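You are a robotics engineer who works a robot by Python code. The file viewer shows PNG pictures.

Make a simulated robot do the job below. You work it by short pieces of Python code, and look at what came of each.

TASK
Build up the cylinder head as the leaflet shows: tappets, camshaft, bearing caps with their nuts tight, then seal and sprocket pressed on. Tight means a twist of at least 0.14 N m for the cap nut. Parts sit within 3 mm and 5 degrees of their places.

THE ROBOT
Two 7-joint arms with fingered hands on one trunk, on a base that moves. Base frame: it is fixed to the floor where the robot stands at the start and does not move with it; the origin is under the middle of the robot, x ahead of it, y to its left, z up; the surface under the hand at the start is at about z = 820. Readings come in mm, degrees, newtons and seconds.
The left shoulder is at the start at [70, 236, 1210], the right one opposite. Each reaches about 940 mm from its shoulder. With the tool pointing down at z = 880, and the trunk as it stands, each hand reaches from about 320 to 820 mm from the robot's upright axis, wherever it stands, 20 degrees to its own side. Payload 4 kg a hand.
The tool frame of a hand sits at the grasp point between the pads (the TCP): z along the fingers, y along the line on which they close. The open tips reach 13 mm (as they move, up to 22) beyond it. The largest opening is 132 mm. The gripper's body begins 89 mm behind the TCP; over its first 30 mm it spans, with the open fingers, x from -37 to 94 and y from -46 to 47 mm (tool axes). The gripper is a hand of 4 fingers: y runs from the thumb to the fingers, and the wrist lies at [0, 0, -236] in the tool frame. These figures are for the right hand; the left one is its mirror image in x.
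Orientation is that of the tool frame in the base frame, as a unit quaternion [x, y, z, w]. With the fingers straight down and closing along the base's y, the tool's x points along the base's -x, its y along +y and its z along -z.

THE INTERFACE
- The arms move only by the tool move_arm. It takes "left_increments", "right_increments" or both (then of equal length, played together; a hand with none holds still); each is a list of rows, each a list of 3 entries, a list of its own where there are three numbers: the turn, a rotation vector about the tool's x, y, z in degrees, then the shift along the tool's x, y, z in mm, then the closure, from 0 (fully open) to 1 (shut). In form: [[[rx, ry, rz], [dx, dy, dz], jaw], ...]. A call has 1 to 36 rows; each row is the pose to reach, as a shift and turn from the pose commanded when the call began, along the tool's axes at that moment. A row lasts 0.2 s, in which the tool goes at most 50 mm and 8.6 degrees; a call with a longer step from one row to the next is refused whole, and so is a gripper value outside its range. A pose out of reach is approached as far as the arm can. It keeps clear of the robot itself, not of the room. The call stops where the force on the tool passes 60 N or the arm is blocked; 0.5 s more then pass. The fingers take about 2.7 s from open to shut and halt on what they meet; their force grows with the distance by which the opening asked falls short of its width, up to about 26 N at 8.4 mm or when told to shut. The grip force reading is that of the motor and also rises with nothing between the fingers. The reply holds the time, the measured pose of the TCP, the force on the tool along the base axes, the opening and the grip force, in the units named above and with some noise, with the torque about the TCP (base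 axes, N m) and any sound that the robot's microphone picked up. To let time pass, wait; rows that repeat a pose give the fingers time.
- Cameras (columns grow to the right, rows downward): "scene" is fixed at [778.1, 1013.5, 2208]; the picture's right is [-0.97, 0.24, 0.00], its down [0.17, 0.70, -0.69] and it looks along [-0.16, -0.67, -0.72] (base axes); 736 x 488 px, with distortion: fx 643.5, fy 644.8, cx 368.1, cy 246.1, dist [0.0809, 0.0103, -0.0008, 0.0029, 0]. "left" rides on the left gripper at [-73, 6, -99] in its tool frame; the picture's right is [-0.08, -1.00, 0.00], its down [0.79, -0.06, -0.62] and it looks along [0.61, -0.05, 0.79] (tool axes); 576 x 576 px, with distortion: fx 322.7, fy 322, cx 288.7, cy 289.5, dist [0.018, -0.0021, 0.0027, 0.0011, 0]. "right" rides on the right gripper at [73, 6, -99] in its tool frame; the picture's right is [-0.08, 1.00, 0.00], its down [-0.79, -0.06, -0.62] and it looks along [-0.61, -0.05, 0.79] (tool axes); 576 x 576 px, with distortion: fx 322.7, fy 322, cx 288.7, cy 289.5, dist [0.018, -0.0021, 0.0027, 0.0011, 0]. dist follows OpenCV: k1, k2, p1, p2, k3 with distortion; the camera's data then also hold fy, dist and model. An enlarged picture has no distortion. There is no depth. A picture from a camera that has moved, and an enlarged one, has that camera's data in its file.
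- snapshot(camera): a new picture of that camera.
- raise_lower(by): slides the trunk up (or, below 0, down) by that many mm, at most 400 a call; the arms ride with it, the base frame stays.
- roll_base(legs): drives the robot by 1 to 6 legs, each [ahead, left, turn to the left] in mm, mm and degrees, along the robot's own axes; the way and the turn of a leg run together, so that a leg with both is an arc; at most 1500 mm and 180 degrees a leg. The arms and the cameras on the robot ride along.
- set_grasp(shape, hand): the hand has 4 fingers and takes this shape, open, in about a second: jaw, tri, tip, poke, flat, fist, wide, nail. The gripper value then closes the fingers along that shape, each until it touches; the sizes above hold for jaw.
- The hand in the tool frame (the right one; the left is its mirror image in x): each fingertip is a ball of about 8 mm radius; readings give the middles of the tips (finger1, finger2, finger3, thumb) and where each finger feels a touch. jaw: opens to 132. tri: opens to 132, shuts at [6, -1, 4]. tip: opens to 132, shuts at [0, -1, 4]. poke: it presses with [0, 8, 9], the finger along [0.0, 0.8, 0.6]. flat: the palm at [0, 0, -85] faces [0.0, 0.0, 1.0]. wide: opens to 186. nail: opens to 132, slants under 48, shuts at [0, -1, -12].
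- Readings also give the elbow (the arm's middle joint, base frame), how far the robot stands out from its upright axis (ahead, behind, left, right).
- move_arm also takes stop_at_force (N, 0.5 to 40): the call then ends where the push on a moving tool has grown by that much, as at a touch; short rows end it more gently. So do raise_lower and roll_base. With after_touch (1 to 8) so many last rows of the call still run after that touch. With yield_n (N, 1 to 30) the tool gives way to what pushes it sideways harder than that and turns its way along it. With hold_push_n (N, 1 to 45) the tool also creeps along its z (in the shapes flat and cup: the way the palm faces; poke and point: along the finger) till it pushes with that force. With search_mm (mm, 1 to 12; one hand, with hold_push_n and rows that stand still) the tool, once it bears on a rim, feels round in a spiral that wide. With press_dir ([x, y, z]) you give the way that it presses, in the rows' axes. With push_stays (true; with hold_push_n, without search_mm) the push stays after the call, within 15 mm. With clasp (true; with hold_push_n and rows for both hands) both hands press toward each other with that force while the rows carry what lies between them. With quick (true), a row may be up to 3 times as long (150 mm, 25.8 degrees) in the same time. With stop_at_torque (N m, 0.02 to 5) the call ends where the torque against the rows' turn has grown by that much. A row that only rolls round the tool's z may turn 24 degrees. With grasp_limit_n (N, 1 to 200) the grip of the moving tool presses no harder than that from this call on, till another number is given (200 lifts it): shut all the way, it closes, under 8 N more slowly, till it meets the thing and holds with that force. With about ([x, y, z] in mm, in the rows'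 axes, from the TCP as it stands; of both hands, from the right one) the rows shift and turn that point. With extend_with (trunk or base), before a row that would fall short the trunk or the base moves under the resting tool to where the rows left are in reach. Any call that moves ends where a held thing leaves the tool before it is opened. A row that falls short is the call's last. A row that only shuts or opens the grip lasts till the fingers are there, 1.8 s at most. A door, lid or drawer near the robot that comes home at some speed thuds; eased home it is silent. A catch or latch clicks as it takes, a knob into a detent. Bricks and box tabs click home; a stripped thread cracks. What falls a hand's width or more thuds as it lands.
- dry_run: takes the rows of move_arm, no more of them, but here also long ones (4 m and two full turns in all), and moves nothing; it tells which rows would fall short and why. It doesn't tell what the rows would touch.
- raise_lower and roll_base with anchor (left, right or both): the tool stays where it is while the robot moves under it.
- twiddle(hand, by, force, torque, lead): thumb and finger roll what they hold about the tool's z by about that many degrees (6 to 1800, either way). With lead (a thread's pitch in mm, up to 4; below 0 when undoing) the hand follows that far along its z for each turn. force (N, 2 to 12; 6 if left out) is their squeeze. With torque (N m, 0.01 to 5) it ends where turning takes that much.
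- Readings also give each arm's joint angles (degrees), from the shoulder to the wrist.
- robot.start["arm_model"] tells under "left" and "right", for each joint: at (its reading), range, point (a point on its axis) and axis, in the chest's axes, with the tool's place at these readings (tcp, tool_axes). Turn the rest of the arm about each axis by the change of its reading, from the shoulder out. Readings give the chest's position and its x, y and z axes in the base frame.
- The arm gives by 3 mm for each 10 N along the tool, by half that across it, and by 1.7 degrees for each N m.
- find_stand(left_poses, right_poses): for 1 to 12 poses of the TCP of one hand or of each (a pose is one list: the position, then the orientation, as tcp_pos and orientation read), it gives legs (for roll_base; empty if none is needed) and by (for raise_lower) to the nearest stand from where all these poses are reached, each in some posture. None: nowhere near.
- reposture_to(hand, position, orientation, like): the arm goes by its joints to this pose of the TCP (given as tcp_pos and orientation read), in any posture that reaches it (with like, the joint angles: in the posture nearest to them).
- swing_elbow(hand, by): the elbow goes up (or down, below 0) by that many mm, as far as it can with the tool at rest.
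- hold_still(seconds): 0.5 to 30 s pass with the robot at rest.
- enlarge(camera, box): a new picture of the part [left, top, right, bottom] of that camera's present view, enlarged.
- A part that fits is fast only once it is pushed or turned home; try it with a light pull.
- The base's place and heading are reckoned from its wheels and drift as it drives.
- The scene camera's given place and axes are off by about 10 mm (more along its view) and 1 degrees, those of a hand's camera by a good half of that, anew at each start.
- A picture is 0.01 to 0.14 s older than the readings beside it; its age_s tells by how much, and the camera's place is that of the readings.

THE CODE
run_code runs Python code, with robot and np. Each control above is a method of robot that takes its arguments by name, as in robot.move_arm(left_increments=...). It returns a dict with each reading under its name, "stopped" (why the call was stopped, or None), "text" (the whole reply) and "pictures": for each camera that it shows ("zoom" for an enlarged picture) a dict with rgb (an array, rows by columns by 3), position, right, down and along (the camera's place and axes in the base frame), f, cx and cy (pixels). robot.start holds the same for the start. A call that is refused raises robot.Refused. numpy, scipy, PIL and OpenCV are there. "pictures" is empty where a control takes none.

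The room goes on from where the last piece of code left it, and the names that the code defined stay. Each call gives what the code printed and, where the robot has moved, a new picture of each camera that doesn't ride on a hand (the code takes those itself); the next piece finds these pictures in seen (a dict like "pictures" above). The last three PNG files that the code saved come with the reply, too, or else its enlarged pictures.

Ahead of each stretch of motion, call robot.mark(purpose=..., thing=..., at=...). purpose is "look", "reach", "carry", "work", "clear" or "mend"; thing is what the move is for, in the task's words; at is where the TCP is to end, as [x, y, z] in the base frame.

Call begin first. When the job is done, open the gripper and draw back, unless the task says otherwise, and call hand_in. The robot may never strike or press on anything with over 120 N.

Request:
begin()

```text
The code runs in /workdir/runs/start0.
time: 0.0
left_tcp_pos: [401.2, 91.5, 1221.6]
left_orientation: [0.001, 1.0, 0.001, -0.001]
left_contact_force: [-0.3, -0.1, -0.6]
left_ft_torque: [-0.04, -0.01, 0.03]
left_finger_gap: 131.7
left_grip_force: 0.1
left_shape: jaw
left_fingertips: [[-23.0, 73.5, 4.9], [-0.2, 74.2, 3.8], [23.2, 74.5, 4.3], [-0.5, -76.0, 4.7]]
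left_joint angles: [151.1, 23.1, -106.7, 107.6, -83.7, 55.5, -100.9]
left_elbow: [239.3, 346.0, 1495.6]
right_tcp_pos: [489.9, -449.9, 1203.7]
right_orientation: [0.0, 1.0, 0.001, 0.001]
right_contact_force: [-0.2, 0.3, 0.7]
right_ft_torque: [0.01, 0.01, -0.02]
right_finger_gap: 132.1
right_grip_force: 0.1
right_shape: jaw
right_fingertips: [[23.1, 73.8, 5.0], [0.0, 74.2, 4.9], [-22.9, 74.1, 5.4], [-0.5, -75.6, 4.3]]
right_joint angles: [-17.6, 146.5, 16.3, 84.3, -83.8, 53.6, 15.3]
right_elbow: [187.1, -418.5, 1481.0]
trunk travel left (down, up): [-689.0, 251.0]
robot x, y, heading: [-1.2, -2.5, 0.3]
stands out: [536.0, 288.0, 412.0, 537.0]
chest position: [3.7, -1.4, 1210.1]
chest axes: [[1.0, 0.0, -0.0028], [0.0, 1.0, 0.0009], [0.0028, -0.0009, 1.0]]
at 0 s; pictures: scene
```

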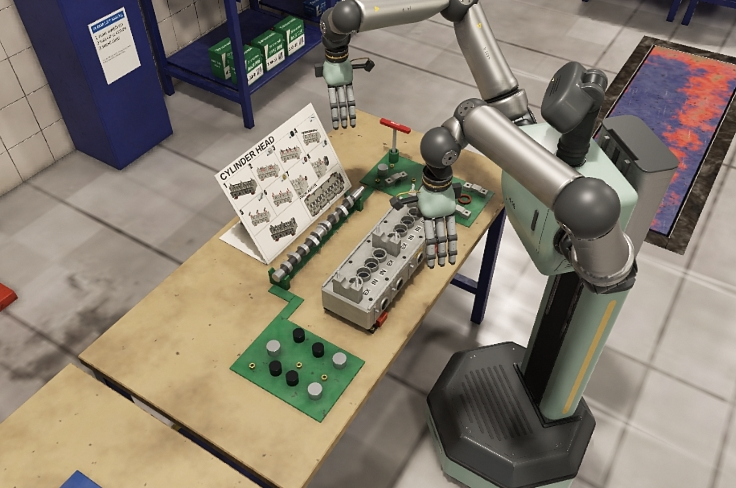

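```python
from PIL import Image
import numpy as np, os
print(robot.start.keys())
print(robot.start["arm_model"])
def save(p, name):
    Image.fromarray(np.asarray(p["rgb"]).astype(np.uint8)).save(name)
r=robot.enlarge(camera="scene", box=[210,95,360,275]); print(r["text"]); 
z=r["pictures"]["zoom"]; print({k:v for k,v in z.items() if k!="rgb"}, z["rgb"].shape); save(z,"z1.png")
r=robot.snapshot(camera="left"); L0=r["pictures"]["left"]; save(L0,"l0.png"); print({k:v for k,v in L0.items() if k!="rgb"})
r=robot.snapshot(camera="right"); R0=r["pictures"]["right"]; save(R0,"r0.png"); print({k:v for k,v in R0.items() if k!="rgb"})
```

```text
dict_keys(['stopped', 'text', 'time', 'left_tcp_pos', 'left_orientation', 'left_contact_force', 'left_ft_torque', 'left_finger_gap', 'left_grip_force', 'left_shape', 'left_fingertips', 'left_joint angles', 'left_elbow', 'right_tcp_pos', 'right_orientation', 'right_contact_force', 'right_ft_torque', 'right_finger_gap', 'right_grip_force', 'right_shape', 'right_fingertips', 'right_joint angles', 'right_elbow', 'trunk travel left (down, up)', 'robot x, y, heading', 'stands out', 'chest position', 'chest axes', 'pictures', 'arm_model'])
{'left': {'at': [151.09, 23.08, -106.66, 107.58, -83.67, 55.49, -100.92], 'range': [[-66.0, 170.0], [-23.0, 147.0], [-147.0, 147.0], [2.0, 144.0], [-84.0, 84.0], [-115.0, 115.0], [-172.0, 172.0]], 'point': [[66.6, 163.4, 0.3], [66.6, 236.6, 0.2], [112.7, 277.6, 84.3], [233.9, 345.4, 286.3], [329.2, 80.2, 295.3], [392.9, 92.5, 251.2], [393.1, 92.4, 196.2]], 'axis': [[0.0, -1.0, 0.0009], [-0.8767, 0.0005, 0.481], [-0.4425, -0.3927, -0.8062], [0.7858, 0.2633, -0.5596], [-0.5523, -0.1083, -0.8266], [-0.1899, 0.9818, -0.0017], [-0.0046, 0.0008, 1.0]], 'slides': [False, False, False, False, False, False, False], 'tcp':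 [394.0, 92.3, 14.8], 'tool_axes': [[-1.0, -0.0006, -0.0046], [-0.0006, 1.0, -0.0008], [0.0046, -0.0008, -1.0]]}, 'right': {'at': [-17.57, 146.46, 16.33, 84.3, -83.76, 53.58, 15.32], 'range': [[-66.0, 170.0], [-23.0, 147.0], [-147.0, 147.0], [2.0, 144.0], [-84.0, 84.0], [-115.0, 115.0], [-172.0, 172.0]], 'point': [[66.6, -161.1, 0.6], [66.6, -234.4, 0.7], [92.6, -291.9, 83.6], [183.4, -418.7, 272.8], [463.4, -386.7, 281.4], [480.3, -447.6, 234.9], [480.6, -447.7, 179.9]], 'axis': [[0.0, -1.0, 0.0009], [-0.9542, 0.0003, 0.2992], [0.2494, -0.5517, 0.7958], [-0.1096, 0.8004, 0.5893], [0.1525, -0.5723, 0.8057], [0.9645, 0.2641, 0.005], [0.0053, -0.0004, -1.0]], 'slides': [False, False, False, False, False, False, False], 'tcp': [481.6, -447.7, -1.4], 'tool_axes': [[-1.0, 0.0, -0.0053], [0.0, 1.0, -0.0004], [0.0053, -0.0004, -1.0]]}}
2.72 times; it has an f, cx and cy of its own
{'position': array([ 778.1, 1013.5, 2208. ]), 'right': array([-0.9714,  0.2374,  0.    ]), 'down': array([ 0.1716,  0.7021, -0.6911]), 'along': array([-0.1641, -0.6714, -0.7227]), 'f': 1749.4, 'cx': 593.3, 'cy': 407.9, 'age_s': 0.083} (486, 736, 3)
{'position': array([ 474.1,   95.4, 1321.4]), 'right': array([ 0.0771, -0.9971, -0.0015]), 'down': array([-0.7842, -0.0615,  0.6175]), 'along': array([-0.6157, -0.0464, -0.7866]), 'f': 322.7, 'cx': 288.7, 'cy': 289.5, 'fy': 322.0, 'dist': array([ 0.018 , -0.0021,  0.0027,  0.0011,  0.    ]), 'model': 'radial', 'age_s': 0.036}
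{'position': array([ 415.9, -442.6, 1303.1]), 'right': array([0.077 , 0.997 , 0.0026]), 'down': array([ 0.7846, -0.0622,  0.6169]), 'along': array([ 0.6152, -0.0454, -0.7871]), 'f': 322.7, 'cx': 288.7, 'cy': 289.5, 'fy': 322.0, 'dist': array([ 0.018 , -0.0021,  0.0027,  0.0011,  0.    ]), 'model': 'radial', 'age_s': 0.017}
at 0 s; pictures: z1.png, l0.png, r0.png
```

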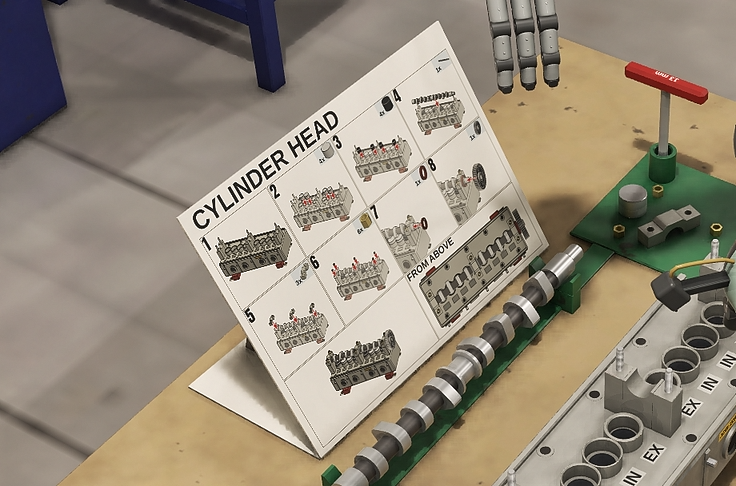

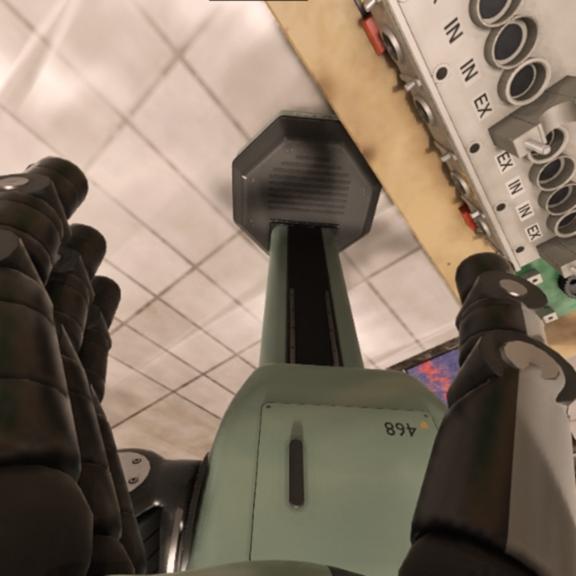

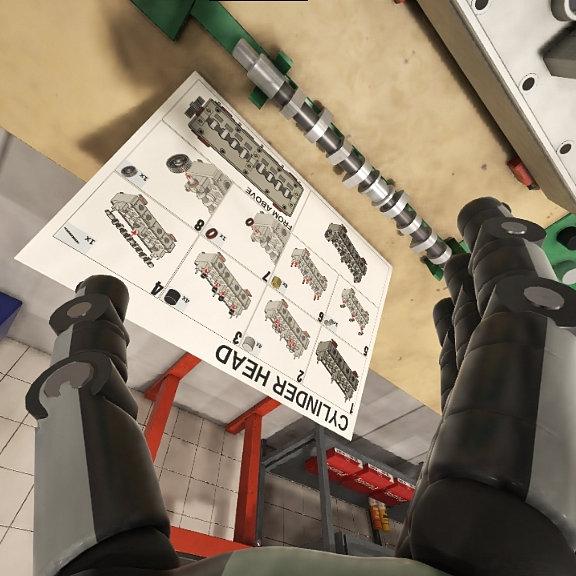

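```python
def zoom(cam, box, name, rot=0):
    r=robot.enlarge(camera=cam, box=box); z=r["pictures"]["zoom"]
    im=Image.fromarray(np.asarray(z["rgb"]).astype(np.uint8))
    if rot: im=im.rotate(rot, expand=True, resample=Image.BICUBIC)
    im.save(name); return z
zoom("right",[170,80,330,240],"a.png",180)
zoom("right",[220,270,380,430],"b.png",180)
zoom("right",[50,140,210,300],"c.png",180);
```

```text
at 0 s; pictures: a.png, b.png, c.png
```

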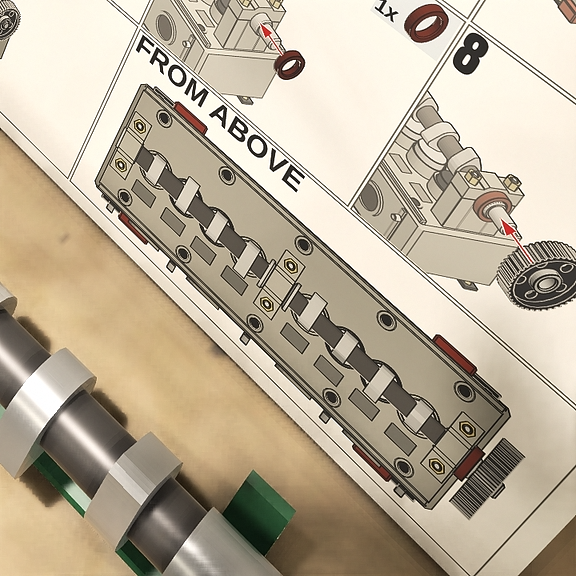

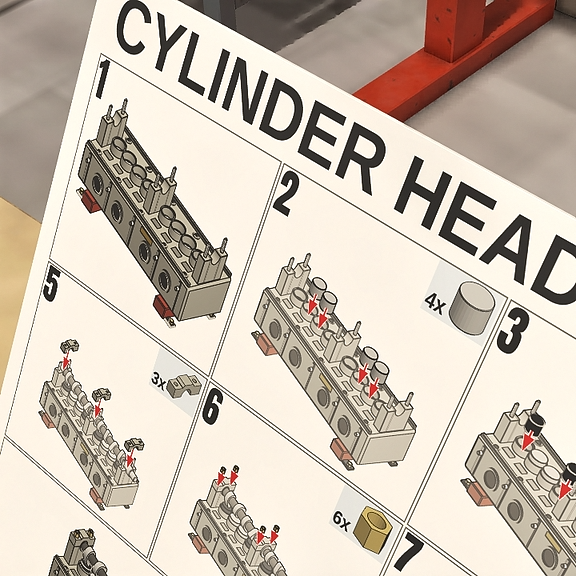

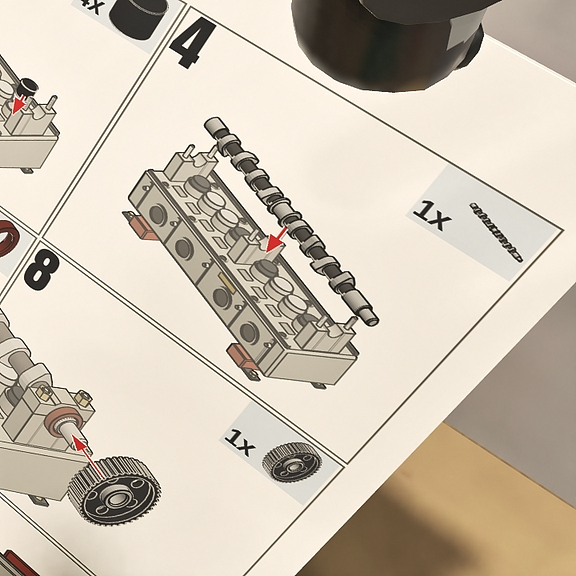

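```python
zoom("right",[240,280,336,376],"a.png",180)
zoom("right",[160,235,266,341],"b.png",180)
zoom("right",[280,230,380,330],"c.png",180);
```

```text
at 0 s; pictures: a.png, b.png, c.png
```

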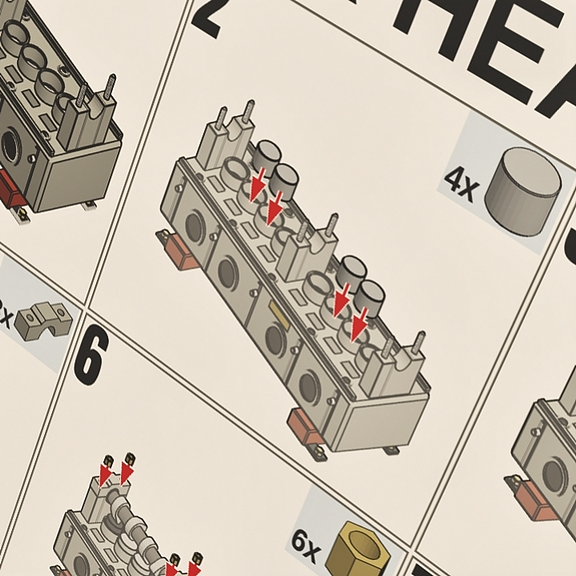

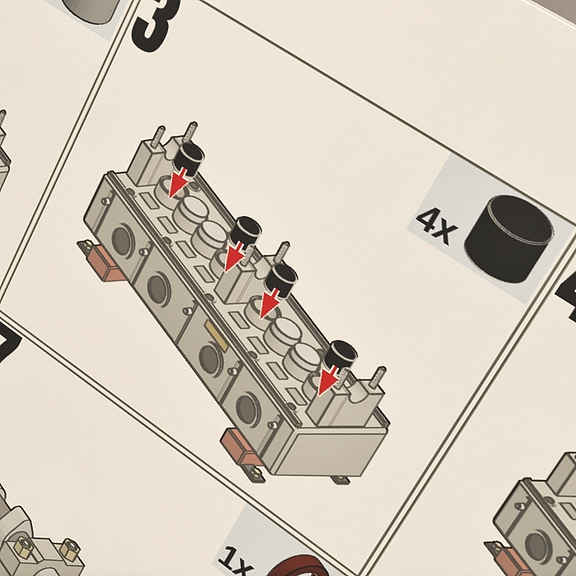

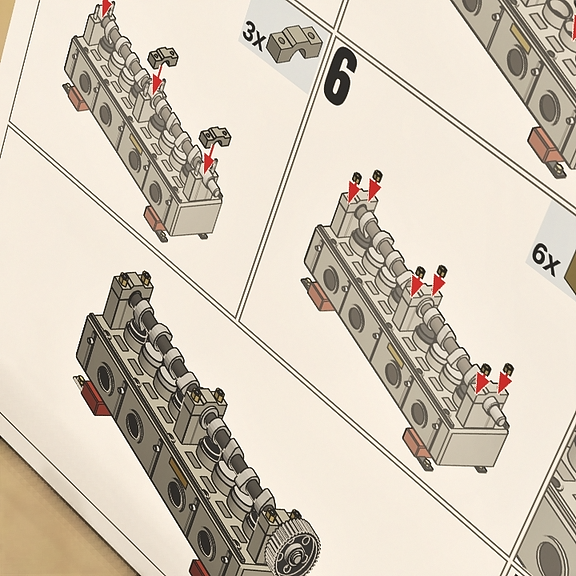

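```python
zoom("right",[200,185,296,281],"a.png",180)
zoom("right",[140,130,240,230],"b.png",180)
zoom("right",[295,200,391,296],"c.png",180);
```

```text
at 0 s; pictures: a.png, b.png, c.png
```

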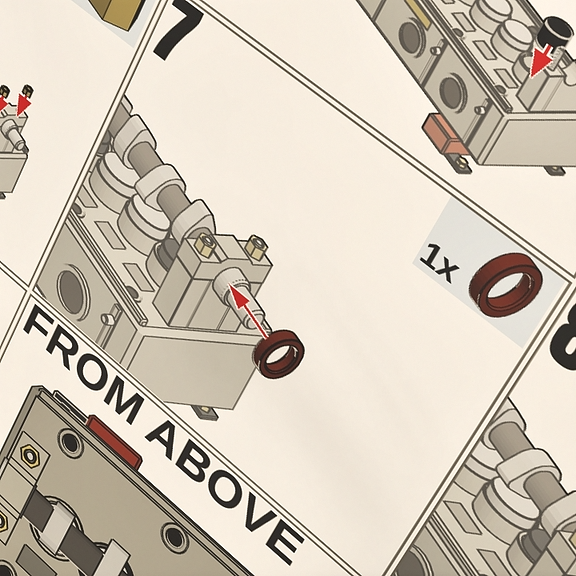

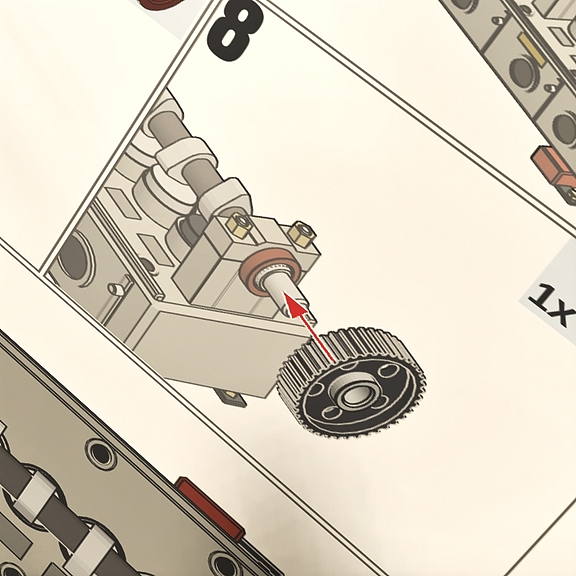

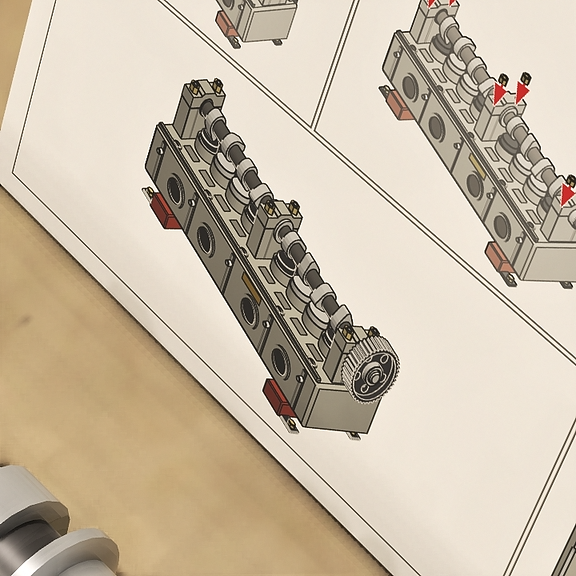

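```python
S1=zoom("scene",[220,310,380,425],"a.png")
S2=zoom("scene",[355,110,505,230],"b.png")
S3=zoom("scene",[300,190,460,340],"c.png");
```

```text
at 0 s; pictures: a.png, b.png, c.png
```

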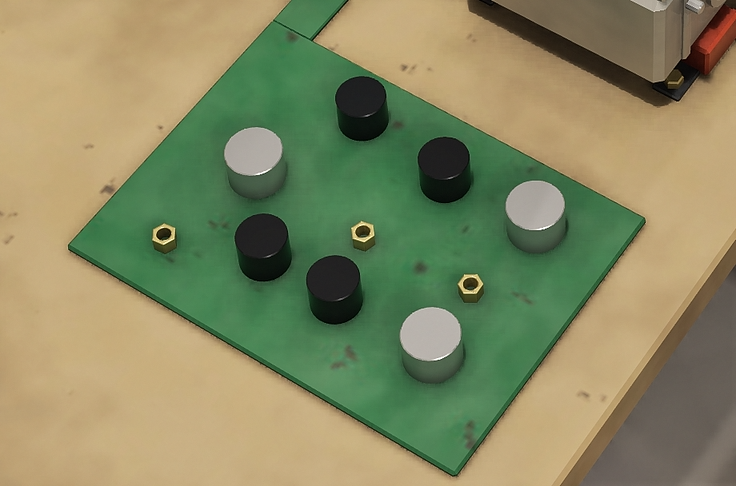

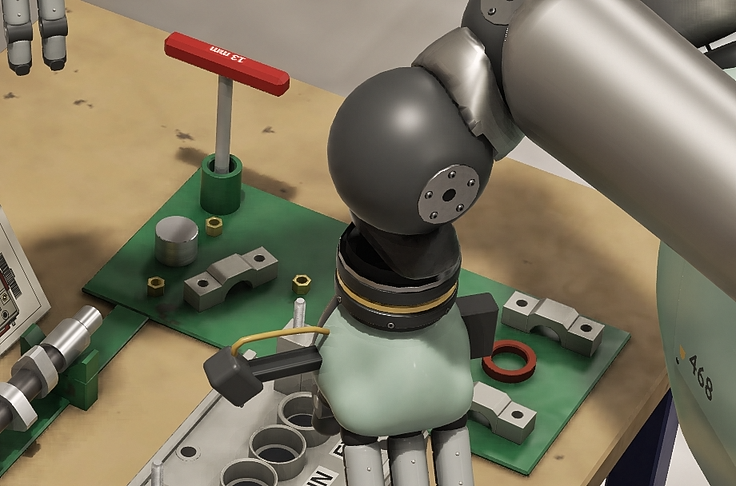

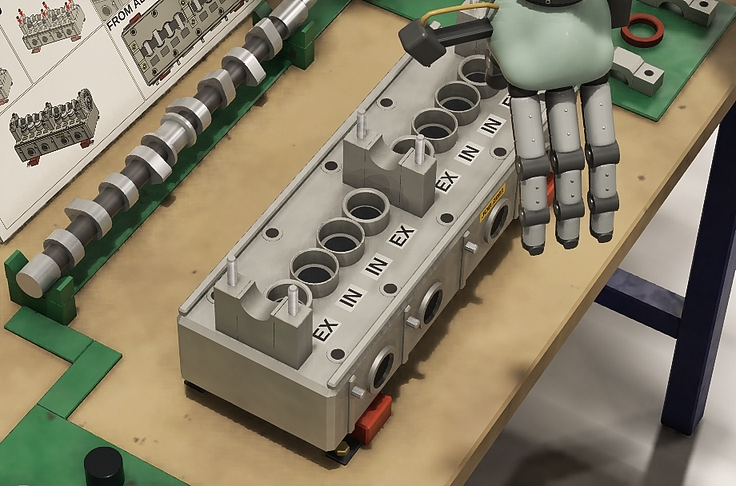

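```python
import cv2
from scipy.spatial.transform import Rotation as Rot
np.set_printoptions(precision=1, suppress=True, linewidth=150)
def ray(p,u,v):
    fx=p["f"]; fy=p.get("fy",fx)
    if "dist" in p and p["dist"] is not None:
        K=np.array([[fx,0,p["cx"]],[0,fy,p["cy"]],[0,0,1.]])
        x,y=cv2.undistortPoints(np.array([[[u,v]]],float),K,np.array(p["dist"],float))[0,0]
    else: x=(u-p["cx"])/fx; y=(v-p["cy"])/fy
    d=x*np.array(p["right"])+y*np.array(p["down"])+np.array(p["along"])
    return np.array(p["position"],float), d/np.linalg.norm(d)
def onz(p,u,v,z):
    o,d=ray(p,u,v); return o+d*(z-o[2])/d[2]
def proj(p,X):
    X=np.atleast_2d(np.array(X,float))-np.array(p["position"])
    c=np.stack([X@np.array(p["right"]),X@np.array(p["down"]),X@np.array(p["along"])],1)
    fx=p["f"]; fy=p.get("fy",fx)
    K=np.array([[fx,0,p["cx"]],[0,fy,p["cy"]],[0,0,1.]])
    dist=np.array(p["dist"],float) if "dist" in p else np.zeros(5)
    uv,_=cv2.projectPoints(c,np.zeros(3),np.zeros(3),K,dist)
    return uv[:,0,:]
def tri(obs):
    A=np.zeros((3,3)); b=np.zeros(3)
    for p,u,v in obs:
        o,d=ray(p,u,v); M=np.eye(3)-np.outer(d,d); A+=M; b+=M@o
    X=np.linalg.solve(A,b)
    res=[np.linalg.norm(np.cross(X-ray(p,u,v)[0],ray(p,u,v)[1])) for p,u,v in obs]
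    return X,np.array(res)
for n,(u,v) in dict(s1=(254,149),s2=(535,203),s3=(431,334),b1=(361,95),b2=(444,157),b3=(262,233),b4=(334,276)).items():
    print(n,onz(S1,u,v,849))
for n,(u,v) in dict(n1=(164,232),n2=(363,230),n3=(470,283)).items(): print(n,onz(S1,u,v,835))
for u,v in [(68,246),(456,474),(645,219),(276,20)]: print("mat",onz(S1,u,v,823))
print("head bottom",onz(S3,186,383,825),onz(S3,328,448,825))
for u,v in [(232,258),(293,288),(361,112),(420,138)]: print("stud",onz(S3,u,v,950),onz(S3,u,v,970))
for n,(u,v) in dict(s4=(176,228),na=(214,222),nb=(155,283),nc=(302,281),capa=(230,268),capb=(552,312),seal=(509,357),capc=(490,398),wr=(222,205)).items(): print(n,onz(S2,u,v,838))
print(onz(S3,35,275,860),onz(S3,300,8,860))
La=zoom("left",[400,0,576,176],"a.png")
Lb=zoom("left",[450,130,576,330],"b.png")
Ra=zoom("right",[420,0,576,200],"c.png")
```

```text
s1 [786.3  31.1 849. ]
s2 [631.1 108.5 849. ]
s3 [706.5 180.7 849. ]
b1 [717.6   7.2 849. ]
b2 [677.   63.8 849. ]
b3 [789.9  91.1 849. ]
b4 [753.8 129.9 849. ]
n1 [846.   67.2 835. ]
n2 [732.   93.6 835. ]
n3 [677.7 144.2 835. ]
mat [902.9  55.2 823. ]
mat [707.8 255.4 823. ]
mat [566.9 117.9 823. ]
mat [759.2 -82.6 823. ]
head bottom [636.2 -73.5 825. ] [536.6  20.  825. ]
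stud [588.8 -91.5 950. ] [591.8 -74.  970. ]
stud [548.3 -48.9 950. ] [552. -32. 970.]
stud [ 446.6 -229.4  950. ] [ 451.8 -209.6  970. ]
stud [ 405.7 -186.9  950. ] [ 411.7 -167.9  970. ]
s4 [ 333.2 -603.8  838. ]
na [ 301.  -603.9  838. ]
nb [ 367.  -540.9  838. ]
nc [ 251.9 -515.3  838. ]
capa [ 303.7 -544.5  838. ]
capb [  70.4 -432.2  838. ]
seal [ 121.4 -390.   838. ]
capc [ 151.3 -349.2  838. ]
wr [ 288.7 -623.6  838. ]
[ 742.8 -191.5  860. ] [ 444.6 -471.7  860. ]
at 0 s; pictures: a.png, b.png, c.png
```

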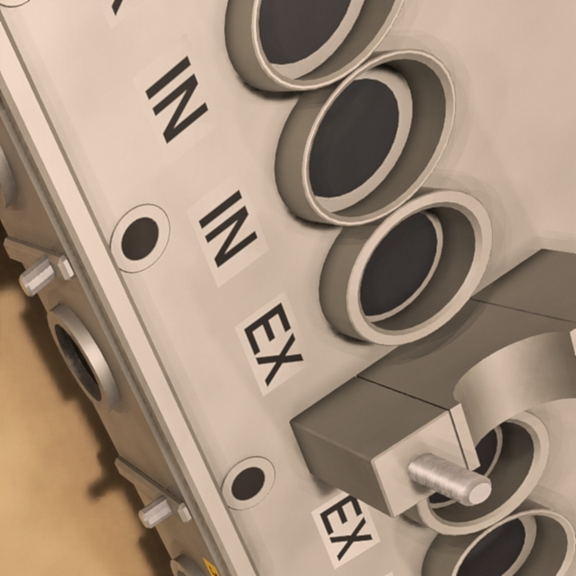

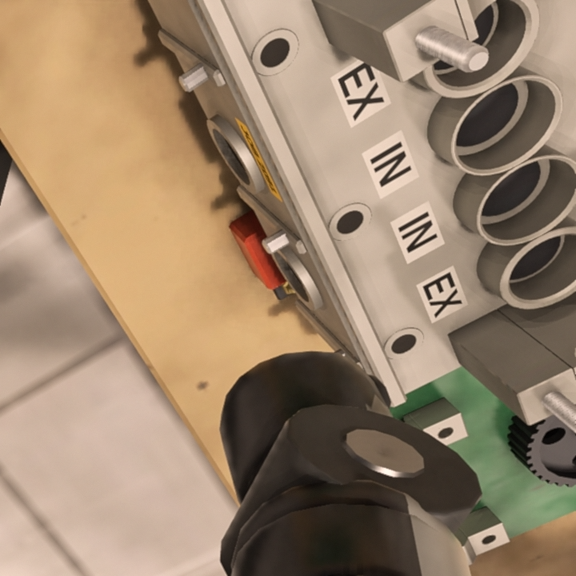

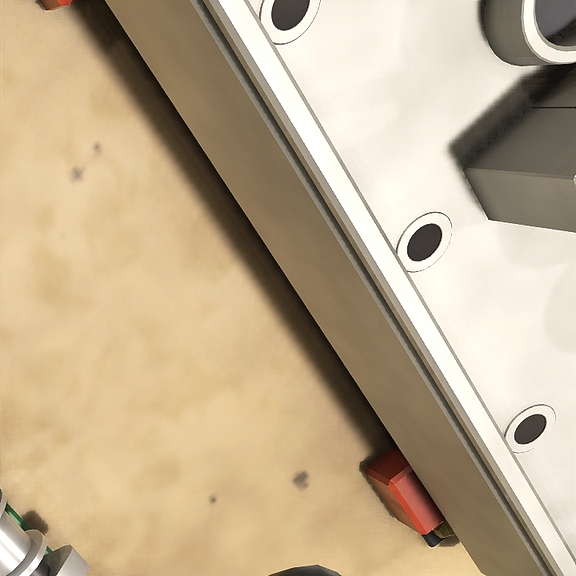

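```python
import time
print("mid stud near",tri([(La,478,491),(S3,420,138)]))
print("hole",tri([(La,140,238),(S3,391,289)]), tri([(La,248,483),(S3,445,218)]))
print("hole2",tri([(Lb,350,221),(La,248,483)]))
print("EX bore",tri([(La,421,266),(S3,366,204)]))
print("IN bore",tri([(La,382,137),(S3,340,232)]))
print("far holes",tri([(Ra,424,242),(S3,330,165)]),tri([(Ra,530,429),(S3,273,233)]),tri([(Ra,289,8),(S3,385,103)]))
SC=robot.start["pictures"]["scene"]
for u,v in [(300,487),(400,343),(500,205),(83,359),(215,235),(360,112)]: print(onz(SC,u,v,820))
Sa=zoom("scene",[370,130,450,190],"a.png")
Sb=zoom("scene",[320,240,410,320],"b.png")
Sc=zoom("scene",[262,180,382,300],"c.png")
```

```text
mid stud near (array([ 394.4, -211.9,  921.8]), array([3.5, 3.5]))
hole (array([456.9, -74.7, 893.6]), array([2.9, 2.9])) (array([ 386. , -147.8,  886.7]), array([6., 6.]))
hole2 (array([ 474.1,   95.4, 1321.4]), array([0., 0.]))
EX bore (array([ 455.1, -171. ,  896.1]), array([1.5, 1.5]))
IN bore (array([ 487.3, -133.7,  908.4]), array([1.6, 1.6]))
far holes (array([ 476.6, -205.3,  916.1]), array([3.2, 3.2])) (array([ 542.9, -139.9,  916. ]), array([1.8, 1.8])) (array([ 410.1, -269.8,  914.9]), array([3.7, 3.7]))
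[780.1 393.7 820. ]
[465.1  82.4 820. ]
[  15.6 -351.2  820. ]
[1256.   -64.5  820. ]
[ 902.1 -430.9  820. ]
[ 329.4 -950.1  820. ]
at 0 s; pictures: a.png, b.png, c.png
```

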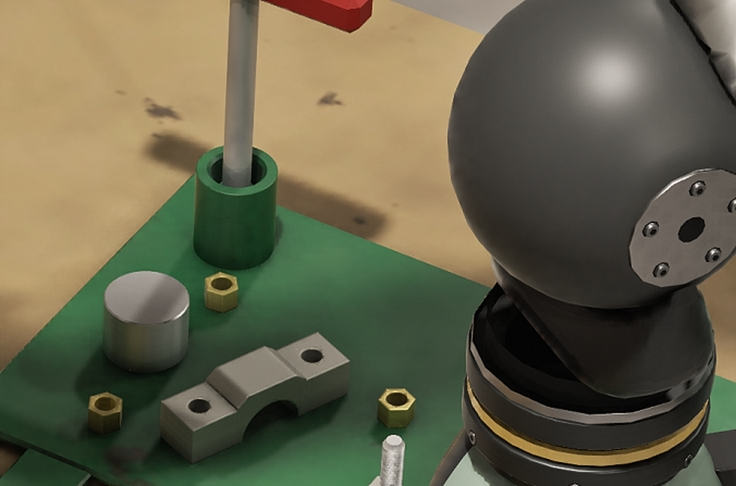

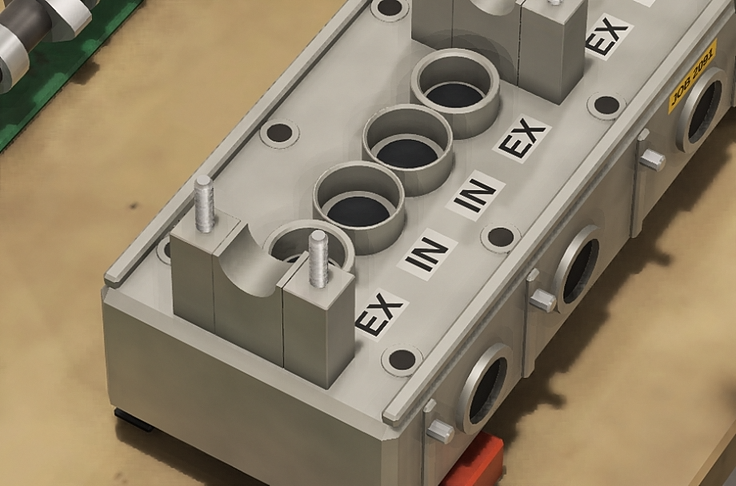

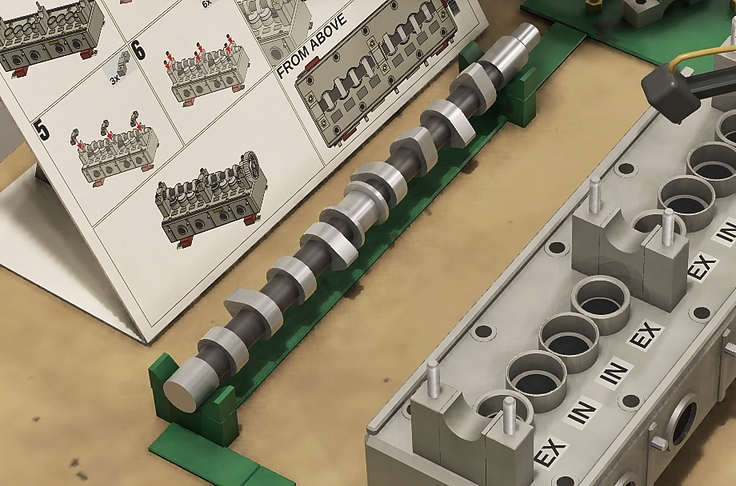

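```python
from scipy.optimize import least_squares
AM=robot.start["arm_model"]
def fk(hand,q,full=False):
    m=AM[hand]; R=np.eye(3); t=np.zeros(3); pts=[]
    for i in range(7):
        a=np.array(m["axis"][i]); a/=np.linalg.norm(a); p=np.array(m["point"][i])
        pts.append(R@p+t)
        Ri=Rot.from_rotvec(a*np.radians(q[i]-m["at"][i])).as_matrix()
        t=R@(p-Ri@p)+t; R=R@Ri
    P=R@np.array(m["tcp"])+t; Rt=R@np.array(m["tool_axes"]).T
    return (P,Rt,np.array(pts)) if full else (P,Rt)
def ik(hand,P,Rt,q0=None,wc=0.02):
    m=AM[hand]; rg=np.array(m["range"]); mid=rg.mean(1); half=(rg[:,1]-rg[:,0])/2
    if q0 is None: q0=np.array(m["at"])
    def f(q):
        p,R=fk(hand,q)
        return np.r_[p-P, 300*Rot.from_matrix(R@Rt.T).as_rotvec(), wc*50*((q-mid)/half)**3]
    s=least_squares(f,np.clip(q0,rg[:,0]+.5,rg[:,1]-.5),bounds=(rg[:,0],rg[:,1]))
    e=f(s.x); return s.x,np.linalg.norm(e[:6]),np.min(np.minimum(s.x-rg[:,0],rg[:,1]-s.x))
def Rdown(psi):
    c,s=np.cos(np.radians(psi)),np.sin(np.radians(psi))
    return np.array([[-c,-s,0],[-s,c,0],[0,0,-1.]]).T
st=robot.start
for h in("left","right"):
    P=np.array(st[h+"_tcp_pos"]); R=Rot.from_quat(st[h+"_orientation"]).as_matrix()
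    tips=P+np.array(st[h+"_fingertips"])@R.T
    print(h,tips,proj(SC,tips))
Za=zoom("scene",[415,235,475,275],"a.png")
Zb=zoom("scene",[315,98,375,138],"b.png")
for h,Z in (("left",Za),("right",Zb)):
    P=np.array(st[h+"_tcp_pos"]); R=Rot.from_quat(st[h+"_orientation"]).as_matrix()
    tips=P+np.array(st[h+"_fingertips"])@R.T
    print(proj(Z,tips),Z["f"])
```

```text
left [[ 424.3  165.  1216.8]
 [ 401.5  165.7 1217.9]
 [ 378.1  166.1 1217.5]
 [ 401.5   15.5 1216.7]] [[436.3 259.8]
 [446.9 257.8]
 [457.6 256.1]
 [425.5 210.3]]
right [[ 466.8 -376.1 1198.8]
 [ 489.9 -375.7 1198.9]
 [ 512.8 -375.8 1198.5]
 [ 490.4 -525.5 1199.2]] [[357.8 120.9]
 [349.3 122.2]
 [340.9 123.5]
 [337.5  91.1]]
[[ 263.1  301.3]
 [ 391.6  276.7]
 [ 521.3  256.2]
 [ 131.2 -300. ]] 7844.0
[[525.1 277.9]
 [421.3 293.3]
 [317.6 309.7]
 [276.5 -83.2]] 7912.8
at 0 s; pictures: a.png, b.png
```

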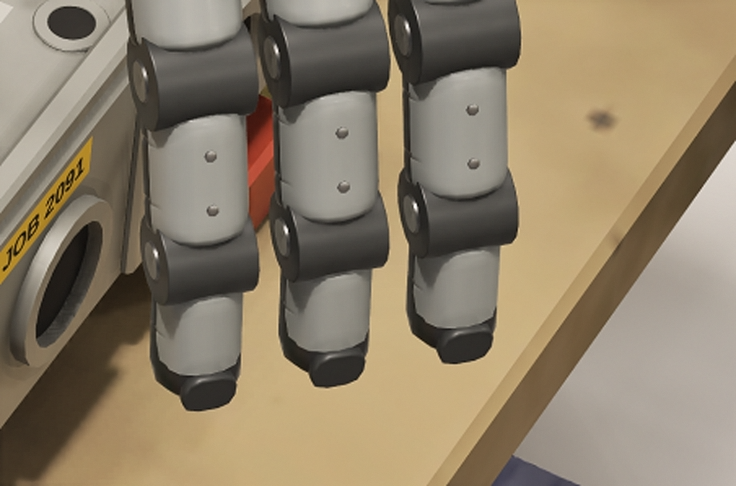

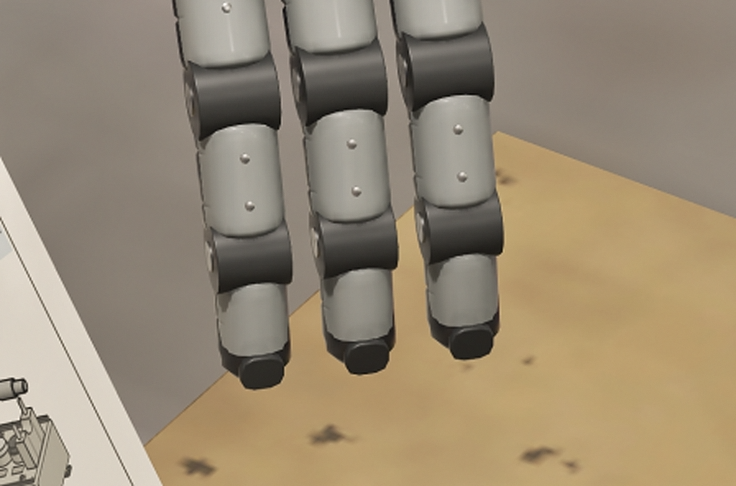

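```python
def corr(p,rv,dt=(0,0,0)):
    q=dict(p); M=np.array([p["right"],p["down"],p["along"]]).T
    M2=M@Rot.from_rotvec(rv).as_matrix()
    q["right"],q["down"],q["along"]=M2.T; q["position"]=np.array(p["position"])+M@np.array(dt,float)
    return q
tl=np.array([[424.3,165.,1216.8],[401.5,165.7,1217.9],[378.1,166.1,1217.5]]); ul=np.array([(197,368),(325,345),(455,322)])
tr=np.array([[466.8,-376.1,1198.8],[489.9,-375.7,1198.9],[512.8,-375.8,1198.5]]); ur=np.array([(466,320),(359,335),(254,350)])
pairs=[((La,478,491),(S3,420,138)),((La,140,238),(S3,391,289)),((La,248,483),(S3,445,218)),((Ra,424,242),(S3,330,165)),((Ra,530,429),(S3,273,233)),((Ra,289,8),(S3,385,103))]
def f(x):
    e=[(proj(corr(Za,x[:3],x[3:]),tl)-ul).ravel()/8,(proj(corr(Zb,x[:3],x[3:]),tr)-ur).ravel()/8,x[3:]/10,x[:3]/0.015]
    for a,b in pairs: e.append(tri([a,(corr(b[0],x[:3],x[3:]),)+b[1:]])[1][:1]/3)
    return np.concatenate(e)
sx=least_squares(f,np.zeros(6)).x; print(np.degrees(sx[:3]),sx[3:])
CS=lambda p:corr(p,sx[:3],sx[3:])
for a,b in pairs: print(tri([a,(CS(b[0]),)+b[1:]]))
e1,e2=onz(CS(SC),300,487,820),onz(CS(SC),500,205,820); ang=np.degrees(np.arctan2(*(e1-e2)[1::-1])); print(ang)
TH=np.radians(ang-90); RB=Rot.from_euler("z",TH).as_matrix()
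B=lambda X:RB.T@X
print("edge",B(e1),B(e2))
for n,(u,v) in dict(s1=(254,149),s2=(535,203),s3=(431,334),b1=(361,95),b2=(444,157),b3=(262,233),b4=(334,276)).items(): print(n,B(onz(CS(S1),u,v,849)))
for n,(u,v) in dict(n1=(164,232),n2=(363,230),n3=(470,283)).items(): print(n,B(onz(CS(S1),u,v,835)))
for u,v in [(232,258),(293,288),(361,112),(420,138)]: print("stud",B(onz(CS(S3),u,v,970)))
for u,v in [(310,252),(359,193),(408,135),(455,75)]: print("bore",B(onz(CS(Sb),u,v,915)))
print("deck corner / bottom",B(onz(CS(Sb),106,402,826)),B(onz(CS(Sb),103,296,900)))
for n,(u,v) in dict(s4=(176,228),na=(214,222),nb=(155,283),nc=(302,281),capa=(230,268),capb=(552,312),seal=(509,357),capc=(490,398),wr=(222,205)).items(): print(n,B(onz(CS(S2),u,v,838)))
print("cam",B(onz(CS(Sc),180,397,860)),B(onz(CS(Sc),532,33,860)))
print("leaf",B(onz(CS(SC),269,266,820)))
```

```text
[-0.1  0.   0.1] [ 11.  -12.9   7. ]
(array([ 408.3, -143.6, 1008. ]), array([1.1, 1.1]))
(array([454.3, -58.3, 929.7]), array([1.7, 1.7]))
(array([ 388.7, -123.8,  927.6]), array([0.3, 0.3]))
(array([ 469.2, -209.4,  925.2]), array([3., 3.]))
(array([ 534.5, -145.5,  924.8]), array([3.8, 3.8]))
(array([ 403.8, -272.4,  924.1]), array([3., 3.]))
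44.15254444836919
edge [258.9 816.3 820. ] [ 258.9 -252.2  820. ]
s1 [523.4 567.4 849. ]
s2 [359.4 510.1 849. ]
s3 [360.3 614.6 849. ]
b1 [492.6 501.4 849. ]
b2 [423.6 511.8 849. ]
b3 [483.  611.9 849. ]
b4 [429.9 613.  849. ]
n1 [539.3 635.5 835. ]
n2 [440.6 572.1 835. ]
n3 [366.3 568.4 835. ]
stud [463.  354.1 970. ]
stud [405.  354.9 970. ]
stud [462.4 159.  970. ]
stud [404.4 159.4 970. ]
bore [429.4 325.  915. ]
bore [429.6 284.9 915. ]
bore [429.4 244.2 915. ]
bore [430.7 201.7 915. ]
deck corner / bottom [501.3 384.6 826. ] [499.2 383.2 900. ]
s4 [ 661.9 -200.6  838. ]
na [ 639.4 -223.7  838. ]
nb [ 640.5 -132.5  838. ]
nc [ 541.7 -197.1  838. ]
capa [ 598.9 -180.4  838. ]
capb [ 355.3 -269.3  838. ]
seal [ 360.7 -203.4  838. ]
capc [ 352.3 -153.5  838. ]
wr [ 645.1 -246.3  838. ]
cam [649.7 392.5 860. ] [647.1 -51.6 860. ]
leaf [719.2 341.1 820. ]
at 0 s; pictures: none, as the robot has not moved
```

```python
def Rhor(hand,roll,pitch=0,yaw=0):
    # tool z along +Y(bench) ; built from Rdown by tipping about X
    return Rot.from_euler("z",yaw,degrees=True).as_matrix()@Rot.from_euler("x",90-pitch,degrees=True).as_matrix()@Rdown(roll)
poses={"left":[((523,567,840),-90),((360,614,840),-90),((539,635,828),-90),((432,325,930),-90),((432,40,930),-90),((432,325,1030),-90),((648,290,860),-90),((405,354,980),-90),((405,354,980),-150),((405,354,980),-30)],
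"right":[((662,-200,840),-90),((432,70,930),-90),((355,-269,835),-90),((355,-269,835),0),((432,354,970),0),((432,354,970),-90),((432,-30,970),0),((648,50,860),-90),((405,159,980),-90),((405,-30,980),-30)]}
for back in (20,90):
  for up in (0,120,230):
    out=[]
    for h in poses:
        o=[]
        for P,psi in poses[h]:
            Pc=np.array(P,float)-[-back,170,1210+up]
            best=max((ik(h,Pc,Rdown(psi),q0) for q0 in (None,np.array([50,60,0,80,0,0,0.]))),key=lambda r:r[2]-20*r[1])
            o.append(int(best[2]) if best[1]<3 else -99)
        out.append(o)
    o=[]
    for roll in(0,90,-90,180):
        Pc=np.array([432,-90,945.])-[-back,170,1210+up]
        best=max((ik("right",Pc,Rhor("right",roll),q0) for q0 in (None,np.array([50,60,0,80,0,0,0.]))),key=lambda r:r[2]-20*r[1]); o.append(int(best[2]) if best[1]<3 else -99)
    print(back,up,out,o)
```

```text
20 0 [[-99, 3, -99, -99, 7, -99, 2, -99, -99, 16], [7, -99, 23, 23, -99, -99, 15, 2, -99, 4]] [42, 42, 0, 40]
20 120 [[18, 19, 15, -99, 1, -99, 19, -99, -99, 18], [29, -99, 20, 20, -99, -99, 17, 19, -99, 2]] [35, 35, 4, 35]
20 230 [[31, 29, 38, 7, 6, -99, 16, 0, 19, 21], [-99, 8, 30, 31, 0, 0, 19, 16, 0, 18]] [23, 23, -99, 20]
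90 0 [[-99, 8, 0, -99, 0, -99, 16, -99, -99, 18], [8, -99, 18, 19, -99, -99, 16, 17, -99, 0]] [37, 37, 10, 36]
90 120 [[16, 18, 29, -99, 2, -99, -99, -99, -99, 20], [-99, -99, 19, 20, -99, -99, 18, -99, -99, 17]] [28, 28, 9, 27]
90 230 [[33, 26, -99, 10, 2, -99, -99, 1, 19, 23], [-99, 10, 27, 28, -99, -99, 20, -99, 3, 19]] [-99, -99, -99, -99]
at 0 s; pictures: none, as the robot has not moved
```

```python
def fkj(hand,q):
    m=AM[hand]; R=np.eye(3); t=np.zeros(3); pts=[];ax=[]
    for i in range(7):
        a=AXN[hand][i]; p=PTN[hand][i]
        pts.append(R@p+t); ax.append(R@a)
        Ri=cv2.Rodrigues(a*np.radians(q[i]-m["at"][i]))[0]
        t=R@(p-Ri@p)+t; R=R@Ri
    P=R@np.array(m["tcp"])+t; Rt=R@np.array(m["tool_axes"]).T
    ax=np.array(ax);pts=np.array(pts)
    J=np.vstack([np.cross(ax,P-pts).T,300*ax.T])*np.pi/180
    return P,Rt,J,pts
AXN={h:np.array(AM[h]["axis"])/np.linalg.norm(AM[h]["axis"],axis=1)[:,None] for h in AM}; PTN={h:np.array(AM[h]["point"]) for h in AM}
def ik(hand,P,Rt,q0=None,n=80):
    rg=np.array(AM[hand]["range"]); q=np.array(AM[hand]["at"] if q0 is None else q0,float)
    for it in range(n):
        p,R,J,_=fkj(hand,q)
        e=np.r_[P-p,300*cv2.Rodrigues(Rt@R.T)[0].ravel()]
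        Jp=J.T@np.linalg.inv(J@J.T+0.05*np.eye(6))
        g=np.exp(-(q-rg[:,0])/15)-np.exp(-(rg[:,1]-q)/15)
        dq=Jp@e+(np.eye(7)-Jp@J)@g*(12 if it<n-8 else 0)
        dq*=min(1,15/np.abs(dq).max())
        q=np.clip(q+dq,rg[:,0],rg[:,1])
    return q,np.linalg.norm(e),np.min(np.minimum(q-rg[:,0],rg[:,1]-q))
SEED={"left":[None,[50,60,0,80,0,0,0.],[90,40,-60,80,-40,40,-90]],"right":[None,[50,60,0,80,0,0,0.],[90,40,60,80,40,40,90]]}
def bestik(h,Pc,R): return max((ik(h,Pc,R,q0) for q0 in SEED[h]),key=lambda r:r[2]-20*r[1])
for back in (20,90):
  for up in (0,120,230):
    out=[]
    for h in poses:
        o=[]
        for P,psi in poses[h]:
            best=bestik(h,np.array(P,float)-[-back,170,1210+up],Rdown(psi))
            o.append(int(best[2]) if best[1]<3 else -99)
        out.append(o)
    o=[]
    for roll in(0,90,-90,180):
        best=bestik("right",np.array([432,-90,945.])-[-back,170,1210+up],Rhor("right",roll)); o.append(int(best[2]) if best[1]<3 else -99)
    print(back,up,out,o)
```

```text
20 0 [[14, 24, 14, -99, 6, -99, 2, -99, 2, 17], [7, -99, 23, 23, -99, -99, 2, 2, -99, 4]] [42, 42, 0, 40]
20 120 [[9, 3, 17, -99, 3, -99, 16, -99, 0, 19], [28, -99, 6, 17, -99, -99, 0, 16, -99, 1]] [35, 35, 8, 35]
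20 230 [[30, 24, 41, 8, 6, -99, 16, 0, -99, 22], [-99, 8, 24, 25, -99, 0, -99, 16, 1, -99]] [23, 23, -99, 22]
90 0 [[-99, 19, 5, -99, 1, -99, 15, -99, -99, 18], [8, -99, 18, 19, -99, -99, -99, 15, -99, 0]] [37, 37, 12, 37]
90 120 [[16, 17, 27, -99, 2, -99, -99, -99, -99, 20], [-99, -99, 18, 16, -99, -99, -99, -99, -99, -99]] [28, 29, 10, 29]
90 230 [[37, 20, -99, 10, 2, -99, -99, 1, -99, 24], [-99, 11, 20, 23, -99, -99, -99, -99, 4, -99]] [-99, -99, -99, -99]
at 0 s; pictures: none, as the robot has not moved
```

```python
def ik(hand,P,Rt,q0=None,n=60,k=4):
    rg=np.array(AM[hand]["range"]); q=np.array(AM[hand]["at"] if q0 is None else q0,float)
    for it in range(n):
        p,R,J,_=fkj(hand,q)
        e=np.r_[P-p,300*Rot.from_matrix(Rt@R.T).as_rotvec()]
        g=np.exp(-(q-rg[:,0])/20)-np.exp(-(rg[:,1]-q)/20)
        W=np.ones(7)
        for _ in range(3):
            Jw=J*W; Jp=Jw.T@np.linalg.inv(Jw@Jw.T+0.1*np.eye(6))
            dq=Jp@e+(np.eye(7)-Jp@Jw)@(g*W)*(k if it<n-8 else 0)
            bad=((q<=rg[:,0]+1e-6)&(dq<0))|((q>=rg[:,1]-1e-6)&(dq>0))
            if not bad.any(): break
            W[bad]=0
        dq*=min(1,20/max(1e-9,np.abs(dq).max()))
        q=np.clip(q+dq,rg[:,0],rg[:,1])
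    return q,np.linalg.norm(e),np.min(np.minimum(q-rg[:,0],rg[:,1]-q))
rng=np.random.default_rng(0)
def allik(h,Pc,R,n=8):
    rg=np.array(AM[h]["range"]); out=[]
    for i in range(n):
        q0=None if i==0 else rg.mean(1)+(rng.random(7)-.5)*(rg[:,1]-rg[:,0])*.8
        r=ik(h,Pc,R,q0)
        if r[1]<3: out.append(r)
    return sorted(out,key=lambda r:-r[2])
t0=time.time()
for h,P,psi in [("left",(432,325,930),-90),("left",(432,325,930),90),("left",(523,567,840),-90),("right",(432,70,930),-90),("right",(432,354,970),0)]:
  for up in (0,200):
    print(h,P,psi,up)
    for r in allik(h,np.array(P,float)-[-40,170,1210+up],Rdown(psi),10)[:4]: print("   ",r[0].round(0),int(r[2]),fkj(h,r[0])[3][3].round(0))
print(time.time()-t0)
```

```text
left (432, 325, 930) -90 0
    [ 115.   33. -117.  114.  -70.   14.  169.] 2 [351. 400. 118.]
    [-66. 147.  65. 114. -71.  14. 169.] 0 [352. 402. 113.]
left (432, 325, 930) -90 200
    [  10.    8.  -26.  104.   32. -112.   -6.] 2 [ 155.  273. -335.]
left (432, 325, 930) 90 0
    [ 120.   30. -124.  115.  -63.   16.   -9.] 20 [346. 388. 145.]
    [ 118.   31. -121.  115.  -66.   15.  -10.] 17 [349. 394. 132.]
    [ 116.   32. -118.  114.  -69.   14.  -11.] 15 [351. 398. 122.]
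    [-66. 147.  65. 114. -71.  14. -11.] 0 [352. 402. 113.]
left (432, 325, 930) 90 200
    [  87.   30. -118.  100.  -62.   -7.  -21.] 22 [381. 384. -29.]
    [  87.   30. -117.  100.  -62.   -7.  -21.] 22 [381. 385. -31.]
    [  81.   32. -108.   99.  -68.  -11.  -24.] 15 [371. 395. -59.]
    [  14.   13.  -35.  102.   50. -115.  165.] 0 [ 177.  298. -325.]
left (523, 567, 840) -90 0
    [  98.   51. -113.   82.  -73.    7.  121.] 10 [306. 490.  20.]
    [  96.   52. -111.   81.  -75.    6.  120.] 9 [305. 491.  15.]
    [  98.  -15.  113.   83.   70.   10. -158.] 8 [408. 176.  34.]
    [-62. 141.  27.  88. -46.  23. 135.] 3 [325. 446. 105.]
left (523, 567, 840) -90 200
    [  69.   41. -104.   58.  -58.    1.  109.] 25 [ 327.  442. -107.]
    [ 24.   6.  12.  65.  34. -90. -47.] 25 [ 236.  276. -302.]
    [ 22.   6.  14.  67.  20. -91. -35.] 24 [ 227.  280. -306.]
    [ 66.  42. -97.  57. -61.  -3. 106.] 22 [ 321.  443. -118.]
right (432, 70, 930) -90 0
right (432, 70, 930) -90 200
    [  81.   24. -109.   96.  -68.  -10.  162.] 10 [ 391. -347.  -59.]
    [   9.   -0.  -22.  102.   10. -110.   13.] 4 [ 148. -223. -338.]
    [   9.    1.  -24.  102.   15. -111.   10.] 4 [ 152. -230. -337.]
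    [   9.    1.  -25.  102.   15. -111.   10.] 4 [ 152. -230. -337.]
right (432, 354, 970) 0 0
    [ 117.  -22. -113.   69.  -66.   35.   93.] 1 [350. -80. 133.]
    [ 118.  -22. -114.   70.  -65.   36.   94.] 1 [348. -79. 135.]
    [ 119.  -22. -116.   71.  -62.   38.   96.] 0 [345. -78. 142.]
right (432, 354, 970) 0 200
    [  79.  -23. -103.   49.  -77.   -2.   73.] 0 [368. -71. -63.]
3.682554006576538
at 0 s; pictures: none, as the robot has not moved
```

```python
poses={"left":[((523,567,840),90),((360,614,840),90),((539,635,828),90),((432,325,930),90),((432,-8,950),90),((432,-8,1040),90),((432,325,1080),90),((648,290,860),90),((405,354,1000),90),((405,159,1000),90)],
"right":[((662,-200,840),90),((432,70,950),90),((355,-269,835),90),((355,-269,835),0),((355,-153,835),180),((432,354,980),90),((432,354,1040),90),((648,50,860),90),((405,159,1000),90),((405,-30,1000),90)]}
QM=[90,30,-118,100,-62,0,-10]
for back in (0,40,90):
  for up in (50,130,200,250):
    out=[]
    for h in poses:
        o=[]
        for P,psi in poses[h]:
            q0=np.array(QM,float); q0[6]=-10+(psi-90)*(1 if h=="left" else -1)
            best=ik(h,np.array(P,float)-[-back,170,1210+up],Rdown(psi),q0,n=100)
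            o.append(int(best[2]) if best[1]<3 else -99)
        out.append(o)
    o=[]
    for roll in(0,90,-90,180):
        b=allik("right",np.array([432,-80,965.])-[-back,170,1210+up],Rhor("right",roll),5); o.append(int(b[0][2]) if b else -99)
    print(back,up,out,o)
```

```text
0 50 [[16, 11, 17, 18, 2, 3, 15, 18, 13, 24], [18, 20, 12, 12, 13, 2, 3, 18, 23, 13]] [42, 42, -99, 41]
0 130 [[22, 24, 24, 19, 1, 2, 17, 20, 16, 23], [19, 20, 25, 25, 22, 1, 2, 20, 23, 16]] [38, 38, 31, 38]
0 200 [[28, 34, 30, 20, 1, 1, 18, 16, 18, 21], [0, 21, 35, 35, 31, 0, 1, 16, 21, 17]] [33, 33, 26, 30]
0 250 [[32, 40, 35, 22, 0, 1, 19, -99, 19, 21], [-99, 21, 41, 41, 28, 0, 0, -99, 21, 19]] [25, 27, 0, 27]
40 50 [[17, 12, 17, 18, 0, 1, 15, 14, 15, 23], [0, 20, 13, 13, 14, 0, 0, 14, 23, 14]] [41, 40, 31, 40]
40 130 [[22, 23, 24, 19, 0, 1, 17, 0, 17, 22], [-99, 20, 24, 24, 22, 0, 0, 0, 22, 16]] [36, 36, 36, 35]
40 200 [[28, 32, 30, 21, 0, 0, 18, -99, 18, 21], [-99, 21, 33, 33, 31, 0, 0, -99, 21, 18]] [-99, 29, 29, 29]
40 250 [[32, 37, 18, 22, -99, 0, 19, -99, 20, 20], [-99, 21, 38, 38, 28, 0, 0, -99, 21, 19]] [21, 21, -99, 22]
90 50 [[17, 13, 18, 18, -99, -99, 15, -99, 16, 22], [-99, 19, 14, 14, 16, -99, -99, -99, 21, 15]] [-99, 37, 37, 37]
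90 130 [[22, 22, 21, 19, -99, -99, 17, -99, 17, 21], [-99, 20, 23, 23, 23, -99, -99, -99, 21, 17]] [31, 30, 11, 31]
90 200 [[28, 30, 0, 21, -99, -99, 18, -99, 19, 20], [-99, 21, 31, 31, 31, -99, -99, -99, 21, 18]] [23, 21, 20, 22]
90 250 [[13, 35, -99, 23, -99, -99, 19, -99, 20, 20], [-99, 22, 36, 36, 27, -99, -99, -99, 20, 20]] [-99, -99, -99, -99]
at 0 s; pictures: none, as the robot has not moved
```

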